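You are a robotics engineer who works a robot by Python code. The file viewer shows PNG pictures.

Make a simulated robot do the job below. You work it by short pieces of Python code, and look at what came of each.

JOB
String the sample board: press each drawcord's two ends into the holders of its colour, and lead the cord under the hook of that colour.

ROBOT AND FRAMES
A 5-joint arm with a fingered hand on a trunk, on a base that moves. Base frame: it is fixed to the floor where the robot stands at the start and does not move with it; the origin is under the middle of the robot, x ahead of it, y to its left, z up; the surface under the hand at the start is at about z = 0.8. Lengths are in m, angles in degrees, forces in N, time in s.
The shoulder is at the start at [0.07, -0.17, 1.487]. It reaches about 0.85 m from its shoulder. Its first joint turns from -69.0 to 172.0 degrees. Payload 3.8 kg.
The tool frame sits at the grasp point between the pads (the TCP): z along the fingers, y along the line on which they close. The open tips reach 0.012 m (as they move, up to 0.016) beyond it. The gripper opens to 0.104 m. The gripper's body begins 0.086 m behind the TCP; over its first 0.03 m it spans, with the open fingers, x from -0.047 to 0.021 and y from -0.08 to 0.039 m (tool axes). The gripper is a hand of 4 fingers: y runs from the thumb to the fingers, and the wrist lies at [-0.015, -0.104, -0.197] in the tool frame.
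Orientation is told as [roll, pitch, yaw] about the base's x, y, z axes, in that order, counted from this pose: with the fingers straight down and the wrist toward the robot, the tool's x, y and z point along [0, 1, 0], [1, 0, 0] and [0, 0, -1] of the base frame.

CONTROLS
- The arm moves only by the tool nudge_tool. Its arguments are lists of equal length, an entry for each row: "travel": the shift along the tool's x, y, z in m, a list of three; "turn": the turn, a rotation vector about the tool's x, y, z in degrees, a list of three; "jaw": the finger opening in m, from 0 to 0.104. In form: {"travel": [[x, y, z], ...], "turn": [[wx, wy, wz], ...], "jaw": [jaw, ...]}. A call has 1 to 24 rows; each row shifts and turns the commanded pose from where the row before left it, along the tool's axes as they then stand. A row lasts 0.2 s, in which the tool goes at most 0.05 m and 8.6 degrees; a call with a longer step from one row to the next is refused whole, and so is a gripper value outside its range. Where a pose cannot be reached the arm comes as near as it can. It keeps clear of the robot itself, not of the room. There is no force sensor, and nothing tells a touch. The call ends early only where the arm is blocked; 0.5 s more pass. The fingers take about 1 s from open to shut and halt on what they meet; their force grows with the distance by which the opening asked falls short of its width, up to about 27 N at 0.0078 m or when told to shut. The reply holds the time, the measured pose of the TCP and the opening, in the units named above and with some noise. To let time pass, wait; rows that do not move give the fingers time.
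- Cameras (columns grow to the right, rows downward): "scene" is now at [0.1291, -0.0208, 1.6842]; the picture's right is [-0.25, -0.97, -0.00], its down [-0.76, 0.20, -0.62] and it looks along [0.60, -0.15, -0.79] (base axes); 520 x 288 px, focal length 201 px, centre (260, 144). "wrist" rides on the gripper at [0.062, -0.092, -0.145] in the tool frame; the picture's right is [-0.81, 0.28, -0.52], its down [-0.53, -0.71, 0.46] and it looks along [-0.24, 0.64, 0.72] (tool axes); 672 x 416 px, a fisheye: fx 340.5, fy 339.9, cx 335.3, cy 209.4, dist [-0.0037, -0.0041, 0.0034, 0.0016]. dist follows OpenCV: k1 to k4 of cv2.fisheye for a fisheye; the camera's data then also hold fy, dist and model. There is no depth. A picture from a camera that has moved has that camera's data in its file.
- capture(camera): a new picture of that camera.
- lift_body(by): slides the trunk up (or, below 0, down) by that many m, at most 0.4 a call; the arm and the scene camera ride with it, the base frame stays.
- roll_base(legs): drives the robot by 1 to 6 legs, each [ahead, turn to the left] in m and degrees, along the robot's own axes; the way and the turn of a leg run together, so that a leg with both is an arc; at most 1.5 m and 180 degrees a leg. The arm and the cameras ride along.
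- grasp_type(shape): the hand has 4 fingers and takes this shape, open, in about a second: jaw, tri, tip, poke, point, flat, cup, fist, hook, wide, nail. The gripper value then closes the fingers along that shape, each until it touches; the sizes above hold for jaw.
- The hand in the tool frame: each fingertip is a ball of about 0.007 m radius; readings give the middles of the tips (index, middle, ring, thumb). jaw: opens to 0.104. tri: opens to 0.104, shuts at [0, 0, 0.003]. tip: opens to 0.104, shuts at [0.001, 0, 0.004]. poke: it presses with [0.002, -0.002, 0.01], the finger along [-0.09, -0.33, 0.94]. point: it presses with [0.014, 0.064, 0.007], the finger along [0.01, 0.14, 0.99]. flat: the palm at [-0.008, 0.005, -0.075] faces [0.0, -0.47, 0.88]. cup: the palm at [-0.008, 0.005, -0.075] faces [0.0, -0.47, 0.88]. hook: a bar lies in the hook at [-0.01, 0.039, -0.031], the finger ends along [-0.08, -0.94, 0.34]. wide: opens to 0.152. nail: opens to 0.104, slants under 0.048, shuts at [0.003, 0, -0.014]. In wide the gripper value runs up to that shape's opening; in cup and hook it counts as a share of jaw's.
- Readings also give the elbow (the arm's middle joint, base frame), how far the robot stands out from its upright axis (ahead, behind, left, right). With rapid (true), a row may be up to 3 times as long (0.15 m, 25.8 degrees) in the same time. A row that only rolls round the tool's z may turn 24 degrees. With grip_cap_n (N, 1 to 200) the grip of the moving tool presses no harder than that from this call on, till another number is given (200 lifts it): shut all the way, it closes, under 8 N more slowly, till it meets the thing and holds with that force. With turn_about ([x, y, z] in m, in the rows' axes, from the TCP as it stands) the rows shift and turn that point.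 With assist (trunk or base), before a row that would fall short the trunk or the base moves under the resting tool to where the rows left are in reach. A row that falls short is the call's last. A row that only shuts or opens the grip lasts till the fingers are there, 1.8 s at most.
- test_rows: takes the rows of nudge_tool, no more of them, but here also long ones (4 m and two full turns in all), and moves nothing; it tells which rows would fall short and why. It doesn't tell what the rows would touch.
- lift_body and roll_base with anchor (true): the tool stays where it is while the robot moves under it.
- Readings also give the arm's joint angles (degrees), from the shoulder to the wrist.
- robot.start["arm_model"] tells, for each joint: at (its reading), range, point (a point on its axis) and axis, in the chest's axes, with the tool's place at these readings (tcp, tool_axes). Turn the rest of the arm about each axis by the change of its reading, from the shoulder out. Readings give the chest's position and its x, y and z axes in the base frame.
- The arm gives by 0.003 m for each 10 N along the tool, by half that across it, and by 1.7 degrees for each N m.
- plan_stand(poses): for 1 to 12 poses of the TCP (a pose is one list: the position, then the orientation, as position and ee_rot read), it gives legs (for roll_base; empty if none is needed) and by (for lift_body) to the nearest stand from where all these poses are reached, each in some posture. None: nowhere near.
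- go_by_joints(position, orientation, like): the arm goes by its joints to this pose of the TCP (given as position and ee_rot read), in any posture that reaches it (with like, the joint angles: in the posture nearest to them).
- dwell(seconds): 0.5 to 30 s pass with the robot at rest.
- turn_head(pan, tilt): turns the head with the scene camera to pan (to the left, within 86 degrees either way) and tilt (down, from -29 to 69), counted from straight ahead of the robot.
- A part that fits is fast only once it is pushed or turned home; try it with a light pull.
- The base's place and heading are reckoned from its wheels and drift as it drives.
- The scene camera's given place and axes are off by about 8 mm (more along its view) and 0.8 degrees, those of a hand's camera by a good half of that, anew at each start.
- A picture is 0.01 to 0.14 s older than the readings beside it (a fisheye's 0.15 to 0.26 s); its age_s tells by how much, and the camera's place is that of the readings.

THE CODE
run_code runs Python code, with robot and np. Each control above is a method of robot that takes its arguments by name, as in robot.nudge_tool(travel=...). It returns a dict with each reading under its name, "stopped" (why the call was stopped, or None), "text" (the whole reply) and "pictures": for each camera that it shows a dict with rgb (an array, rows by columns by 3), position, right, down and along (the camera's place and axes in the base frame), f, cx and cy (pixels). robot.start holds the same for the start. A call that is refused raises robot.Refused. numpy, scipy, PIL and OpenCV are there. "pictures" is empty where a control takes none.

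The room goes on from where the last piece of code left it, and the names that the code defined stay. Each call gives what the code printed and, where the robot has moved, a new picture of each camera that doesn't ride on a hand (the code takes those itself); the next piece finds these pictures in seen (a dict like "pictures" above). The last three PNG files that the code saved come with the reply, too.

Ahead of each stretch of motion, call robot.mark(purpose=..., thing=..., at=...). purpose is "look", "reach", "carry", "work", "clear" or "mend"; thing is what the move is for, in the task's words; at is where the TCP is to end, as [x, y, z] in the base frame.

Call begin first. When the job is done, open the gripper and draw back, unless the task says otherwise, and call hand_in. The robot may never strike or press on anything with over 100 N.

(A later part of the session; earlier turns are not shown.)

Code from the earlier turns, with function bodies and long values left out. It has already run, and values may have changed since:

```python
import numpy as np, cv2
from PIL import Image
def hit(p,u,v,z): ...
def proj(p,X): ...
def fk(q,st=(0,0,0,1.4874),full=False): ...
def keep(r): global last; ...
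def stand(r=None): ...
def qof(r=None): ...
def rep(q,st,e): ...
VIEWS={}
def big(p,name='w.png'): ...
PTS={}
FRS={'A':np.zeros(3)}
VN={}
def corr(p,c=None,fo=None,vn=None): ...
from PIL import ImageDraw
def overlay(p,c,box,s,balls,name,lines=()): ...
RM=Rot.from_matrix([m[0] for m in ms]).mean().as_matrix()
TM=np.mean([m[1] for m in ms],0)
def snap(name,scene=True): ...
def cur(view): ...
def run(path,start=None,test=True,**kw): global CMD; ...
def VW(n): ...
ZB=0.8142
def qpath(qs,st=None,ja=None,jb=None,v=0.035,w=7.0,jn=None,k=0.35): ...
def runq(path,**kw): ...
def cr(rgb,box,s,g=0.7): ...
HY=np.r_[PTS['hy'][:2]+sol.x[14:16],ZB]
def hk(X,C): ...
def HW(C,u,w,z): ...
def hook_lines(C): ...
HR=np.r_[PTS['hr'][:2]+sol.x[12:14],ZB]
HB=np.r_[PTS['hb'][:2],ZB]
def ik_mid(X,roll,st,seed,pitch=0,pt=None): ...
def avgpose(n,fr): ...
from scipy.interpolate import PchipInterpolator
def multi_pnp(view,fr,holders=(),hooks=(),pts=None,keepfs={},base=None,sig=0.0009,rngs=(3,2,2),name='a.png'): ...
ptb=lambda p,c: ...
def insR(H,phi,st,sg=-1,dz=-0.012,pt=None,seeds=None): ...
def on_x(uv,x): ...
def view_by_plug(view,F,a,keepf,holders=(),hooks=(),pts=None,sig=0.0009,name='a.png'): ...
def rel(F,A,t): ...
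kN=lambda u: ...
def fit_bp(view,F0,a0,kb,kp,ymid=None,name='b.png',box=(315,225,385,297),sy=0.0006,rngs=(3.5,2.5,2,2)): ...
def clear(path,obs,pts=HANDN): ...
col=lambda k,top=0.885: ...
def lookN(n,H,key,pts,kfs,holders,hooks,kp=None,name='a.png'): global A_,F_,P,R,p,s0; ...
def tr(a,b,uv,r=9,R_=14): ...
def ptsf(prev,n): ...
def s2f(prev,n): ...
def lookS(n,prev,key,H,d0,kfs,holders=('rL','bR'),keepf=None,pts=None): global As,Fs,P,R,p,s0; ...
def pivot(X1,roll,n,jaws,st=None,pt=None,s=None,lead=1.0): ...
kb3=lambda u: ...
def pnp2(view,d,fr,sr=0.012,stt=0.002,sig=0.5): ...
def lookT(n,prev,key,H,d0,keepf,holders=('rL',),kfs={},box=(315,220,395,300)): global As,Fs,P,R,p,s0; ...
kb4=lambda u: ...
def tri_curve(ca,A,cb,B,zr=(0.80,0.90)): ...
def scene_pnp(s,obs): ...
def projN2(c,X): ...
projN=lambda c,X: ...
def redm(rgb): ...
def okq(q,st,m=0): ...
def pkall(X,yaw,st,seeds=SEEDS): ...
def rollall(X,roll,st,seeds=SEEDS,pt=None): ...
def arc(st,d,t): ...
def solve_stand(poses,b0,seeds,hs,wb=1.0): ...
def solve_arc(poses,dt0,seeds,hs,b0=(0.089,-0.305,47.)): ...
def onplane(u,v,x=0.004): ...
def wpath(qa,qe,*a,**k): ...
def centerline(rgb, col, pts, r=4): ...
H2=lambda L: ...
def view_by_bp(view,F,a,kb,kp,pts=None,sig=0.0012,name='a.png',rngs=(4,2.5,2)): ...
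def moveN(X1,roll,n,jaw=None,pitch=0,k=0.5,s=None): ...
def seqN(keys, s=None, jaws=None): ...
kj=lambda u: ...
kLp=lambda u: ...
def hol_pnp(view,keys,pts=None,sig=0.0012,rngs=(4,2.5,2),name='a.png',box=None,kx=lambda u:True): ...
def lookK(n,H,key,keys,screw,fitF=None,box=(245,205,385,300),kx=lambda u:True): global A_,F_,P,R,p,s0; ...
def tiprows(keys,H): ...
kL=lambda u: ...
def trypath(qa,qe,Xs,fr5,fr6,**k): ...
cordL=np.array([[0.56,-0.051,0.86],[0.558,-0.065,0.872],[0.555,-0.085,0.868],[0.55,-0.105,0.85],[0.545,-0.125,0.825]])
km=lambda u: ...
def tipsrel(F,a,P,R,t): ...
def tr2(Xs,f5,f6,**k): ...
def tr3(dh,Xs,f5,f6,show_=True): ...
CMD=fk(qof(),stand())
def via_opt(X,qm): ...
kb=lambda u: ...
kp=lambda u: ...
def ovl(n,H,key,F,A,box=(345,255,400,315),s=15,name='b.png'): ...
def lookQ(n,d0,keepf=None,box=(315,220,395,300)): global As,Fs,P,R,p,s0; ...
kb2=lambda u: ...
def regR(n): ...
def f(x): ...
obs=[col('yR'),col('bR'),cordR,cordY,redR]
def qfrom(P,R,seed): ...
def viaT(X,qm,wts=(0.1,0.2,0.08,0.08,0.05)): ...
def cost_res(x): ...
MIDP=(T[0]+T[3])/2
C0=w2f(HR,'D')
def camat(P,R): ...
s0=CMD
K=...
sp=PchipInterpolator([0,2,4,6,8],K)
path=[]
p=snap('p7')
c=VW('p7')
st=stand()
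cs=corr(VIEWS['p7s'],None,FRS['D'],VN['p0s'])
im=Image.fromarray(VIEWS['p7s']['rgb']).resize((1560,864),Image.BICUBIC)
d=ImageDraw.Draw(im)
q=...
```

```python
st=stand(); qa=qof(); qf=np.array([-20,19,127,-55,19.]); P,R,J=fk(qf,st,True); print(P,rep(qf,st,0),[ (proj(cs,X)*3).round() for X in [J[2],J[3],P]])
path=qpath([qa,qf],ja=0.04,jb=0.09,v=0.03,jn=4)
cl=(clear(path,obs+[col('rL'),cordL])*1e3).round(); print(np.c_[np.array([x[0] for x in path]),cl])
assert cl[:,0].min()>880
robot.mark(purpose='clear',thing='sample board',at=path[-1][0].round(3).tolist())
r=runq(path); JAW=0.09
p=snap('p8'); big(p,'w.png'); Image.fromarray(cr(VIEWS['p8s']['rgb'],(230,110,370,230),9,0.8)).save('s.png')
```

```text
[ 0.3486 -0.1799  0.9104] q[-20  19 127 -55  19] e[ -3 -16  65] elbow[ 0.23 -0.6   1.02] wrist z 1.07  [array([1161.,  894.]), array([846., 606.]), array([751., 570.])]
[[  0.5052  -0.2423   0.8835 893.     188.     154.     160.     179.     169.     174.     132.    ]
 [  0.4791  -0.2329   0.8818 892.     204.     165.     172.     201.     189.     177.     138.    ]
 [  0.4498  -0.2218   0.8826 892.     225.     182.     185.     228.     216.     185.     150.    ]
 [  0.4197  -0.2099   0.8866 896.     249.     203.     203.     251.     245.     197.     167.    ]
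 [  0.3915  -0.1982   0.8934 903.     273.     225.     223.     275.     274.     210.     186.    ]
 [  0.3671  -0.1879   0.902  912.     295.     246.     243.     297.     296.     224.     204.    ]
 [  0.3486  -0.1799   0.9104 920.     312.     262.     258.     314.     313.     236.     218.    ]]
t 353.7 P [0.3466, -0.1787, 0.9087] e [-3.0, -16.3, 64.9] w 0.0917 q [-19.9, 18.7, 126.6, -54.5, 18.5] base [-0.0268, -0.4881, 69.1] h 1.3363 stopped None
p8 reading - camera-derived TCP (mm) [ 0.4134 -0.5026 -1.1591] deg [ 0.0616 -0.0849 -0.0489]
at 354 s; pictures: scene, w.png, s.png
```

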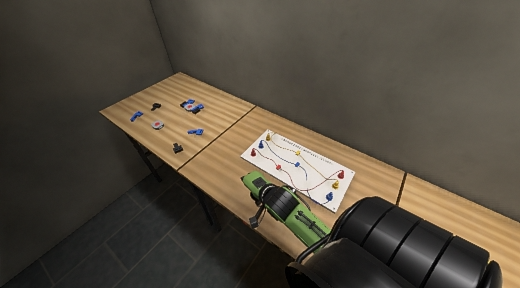

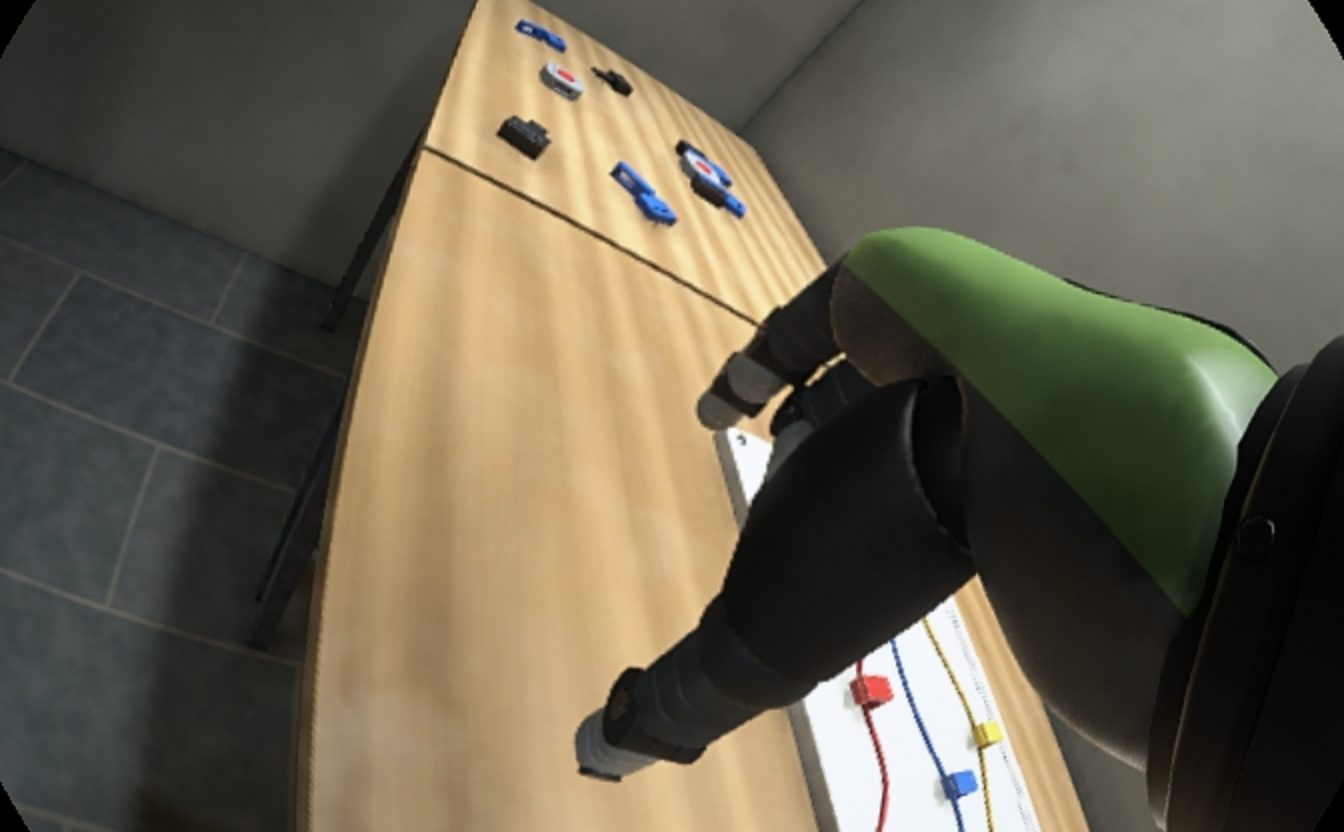

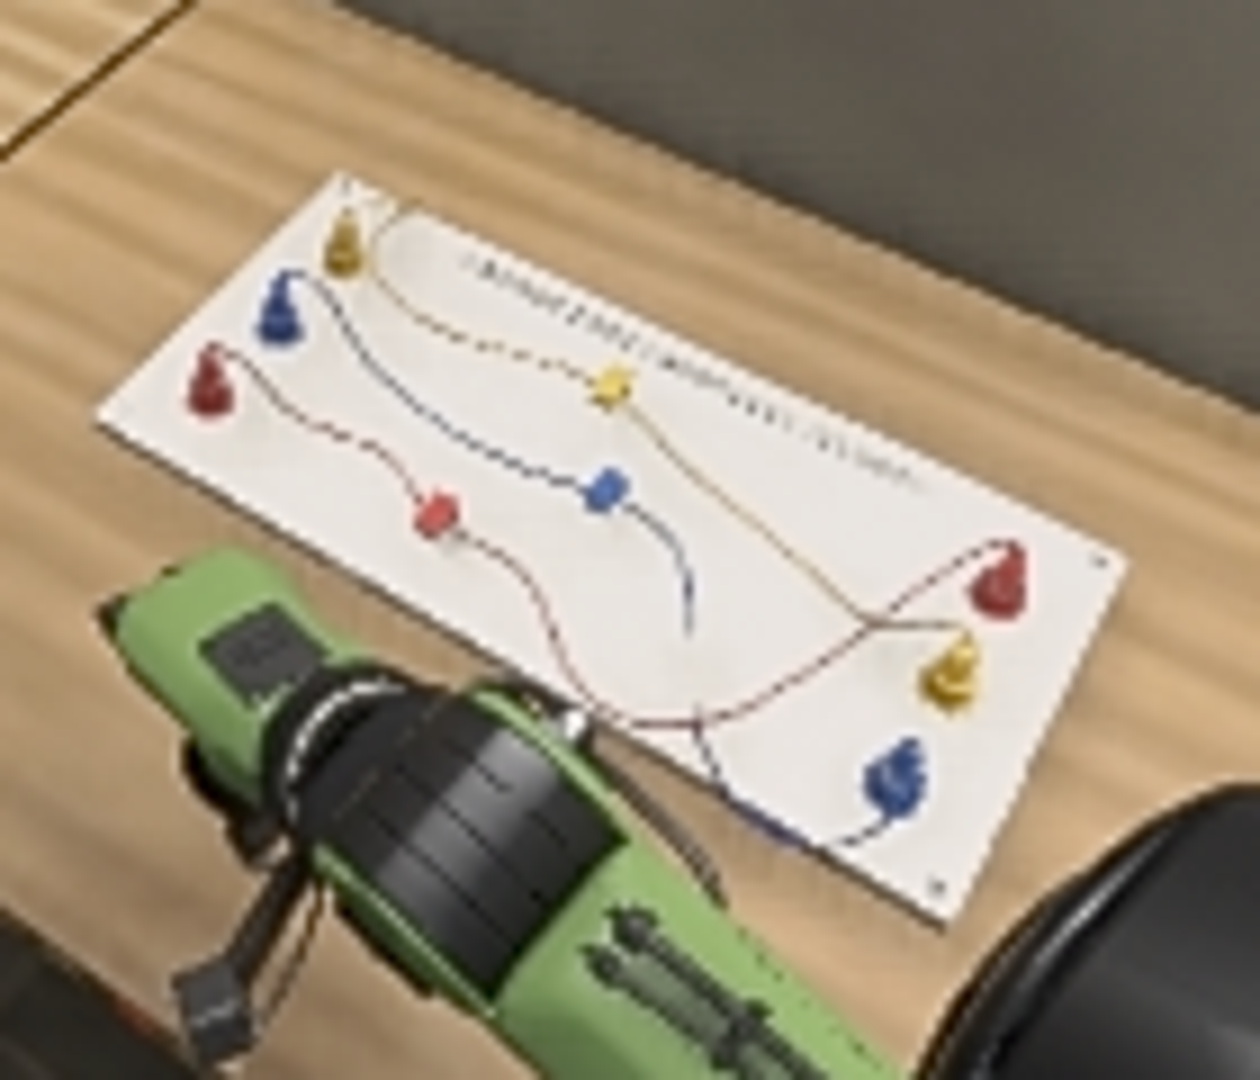

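```python
r=keep(robot.dwell(seconds=5)); p=snap('p9'); avgpose('p9','D'); multi_pnp('p9','D',hooks=(HR,HB,HY)); c=VW('p9')
for nm,cl_,C,pts in [('red','r',HR,[(430,331),(431,336),(434,356),(438,372),(442,392)]),('blue','b',HB,[(455,345),(464,368),(471,384),(478,402),(481,413)]),('yellow','y',HY,[(472,328),(482,347),(488,360),(492,380),(494,400)])]:
    A=centerline(p['rgb'],cl_,pts,r=3); U=np.array([hk(hit(c,u,v,ZB+0.002),C) for u,v in A]); print(nm,[tuple(x[:2].round().astype(int).tolist()) for x in U[::2]])
a=cr(VIEWS['p8']['rgb'],(405,320,520,416),6,0.8); b=cr(p['rgb'],(405,320,520,416),6,0.8)
Image.fromarray(np.hstack([a,b])).save('a.png')
Image.fromarray(np.hstack([cr(VIEWS[n]['rgb'],(232,120,362,220),6,0.8) for n in ('p1s','p9s')])).save('s.png')
```

```text
p9 reading - camera-derived TCP (mm) [ 0.434  -0.5066 -1.2402] deg [ 0.0644 -0.092  -0.0535]
p9 [('h', 40, np.float64(0.49)), ('h', 34, np.float64(0.42)), ('h', 28, np.float64(0.39))] moved [-0.2  1.2 -0.7] [0.03 0.09 0.08]
red [(14, 25), (10, 17), (16, 10), (14, 3), (6, -5), (5, -12), (5, -19), (5, -26), (5, -33), (5, -40), (3, -46)]
blue [(-6, 67), (-5, 60), (-4, 52), (-3, 45), (-2, 37), (-1, 30), (1, 22), (3, 15), (10, 8), (14, 1), (8, -7), (7, -15), (6, -22)]
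yellow [(-4, 65), (-1, 57), (1, 49), (3, 41), (5, 32), (6, 24), (7, 15), (18, 7), (13, -2), (2, -11), (-1, -19), (-5, -28), (-9, -36)]
at 359 s; pictures: scene, a.png, s.png
```

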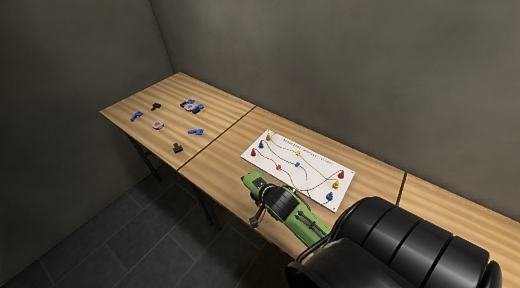

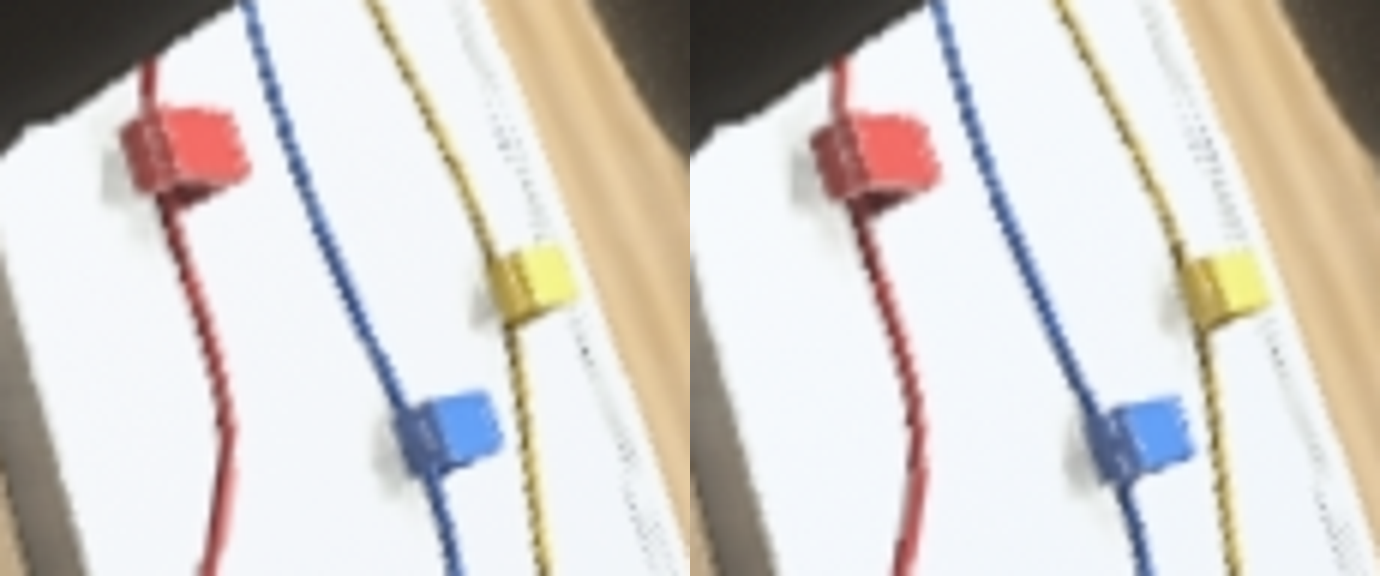

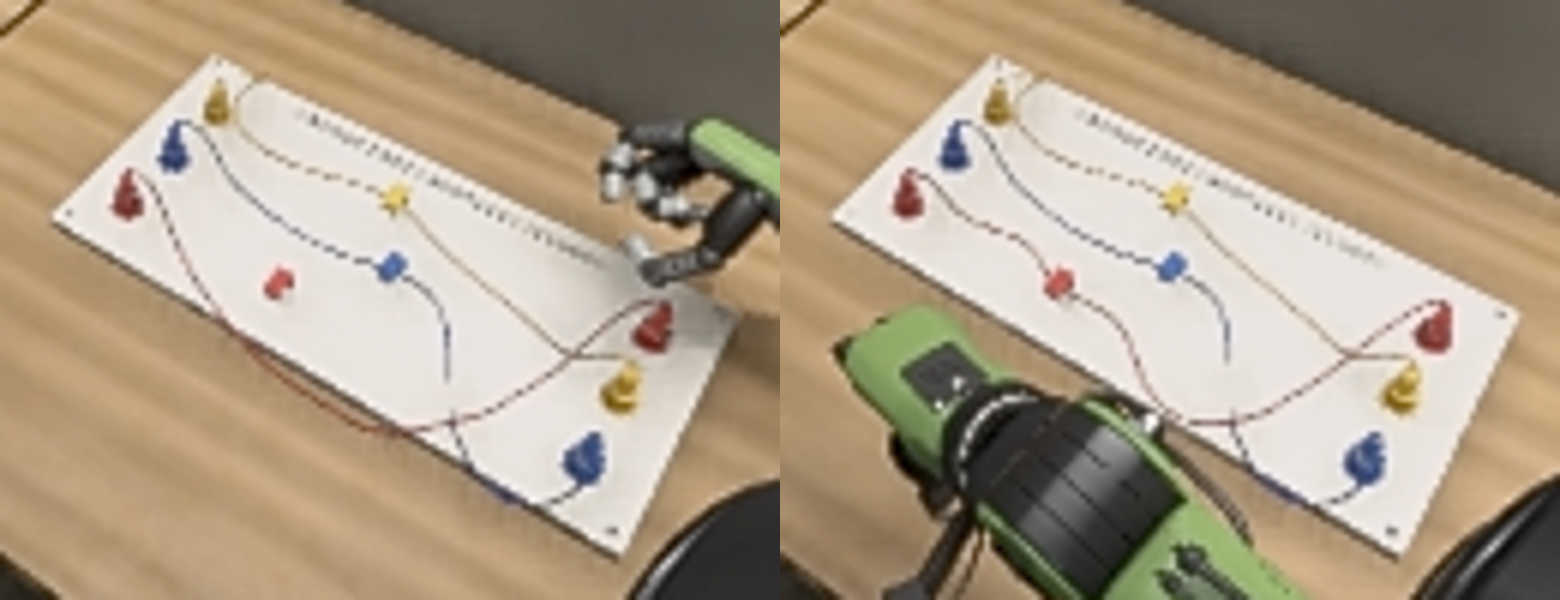

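Request:
hand_in()

```text
Handed in.
```

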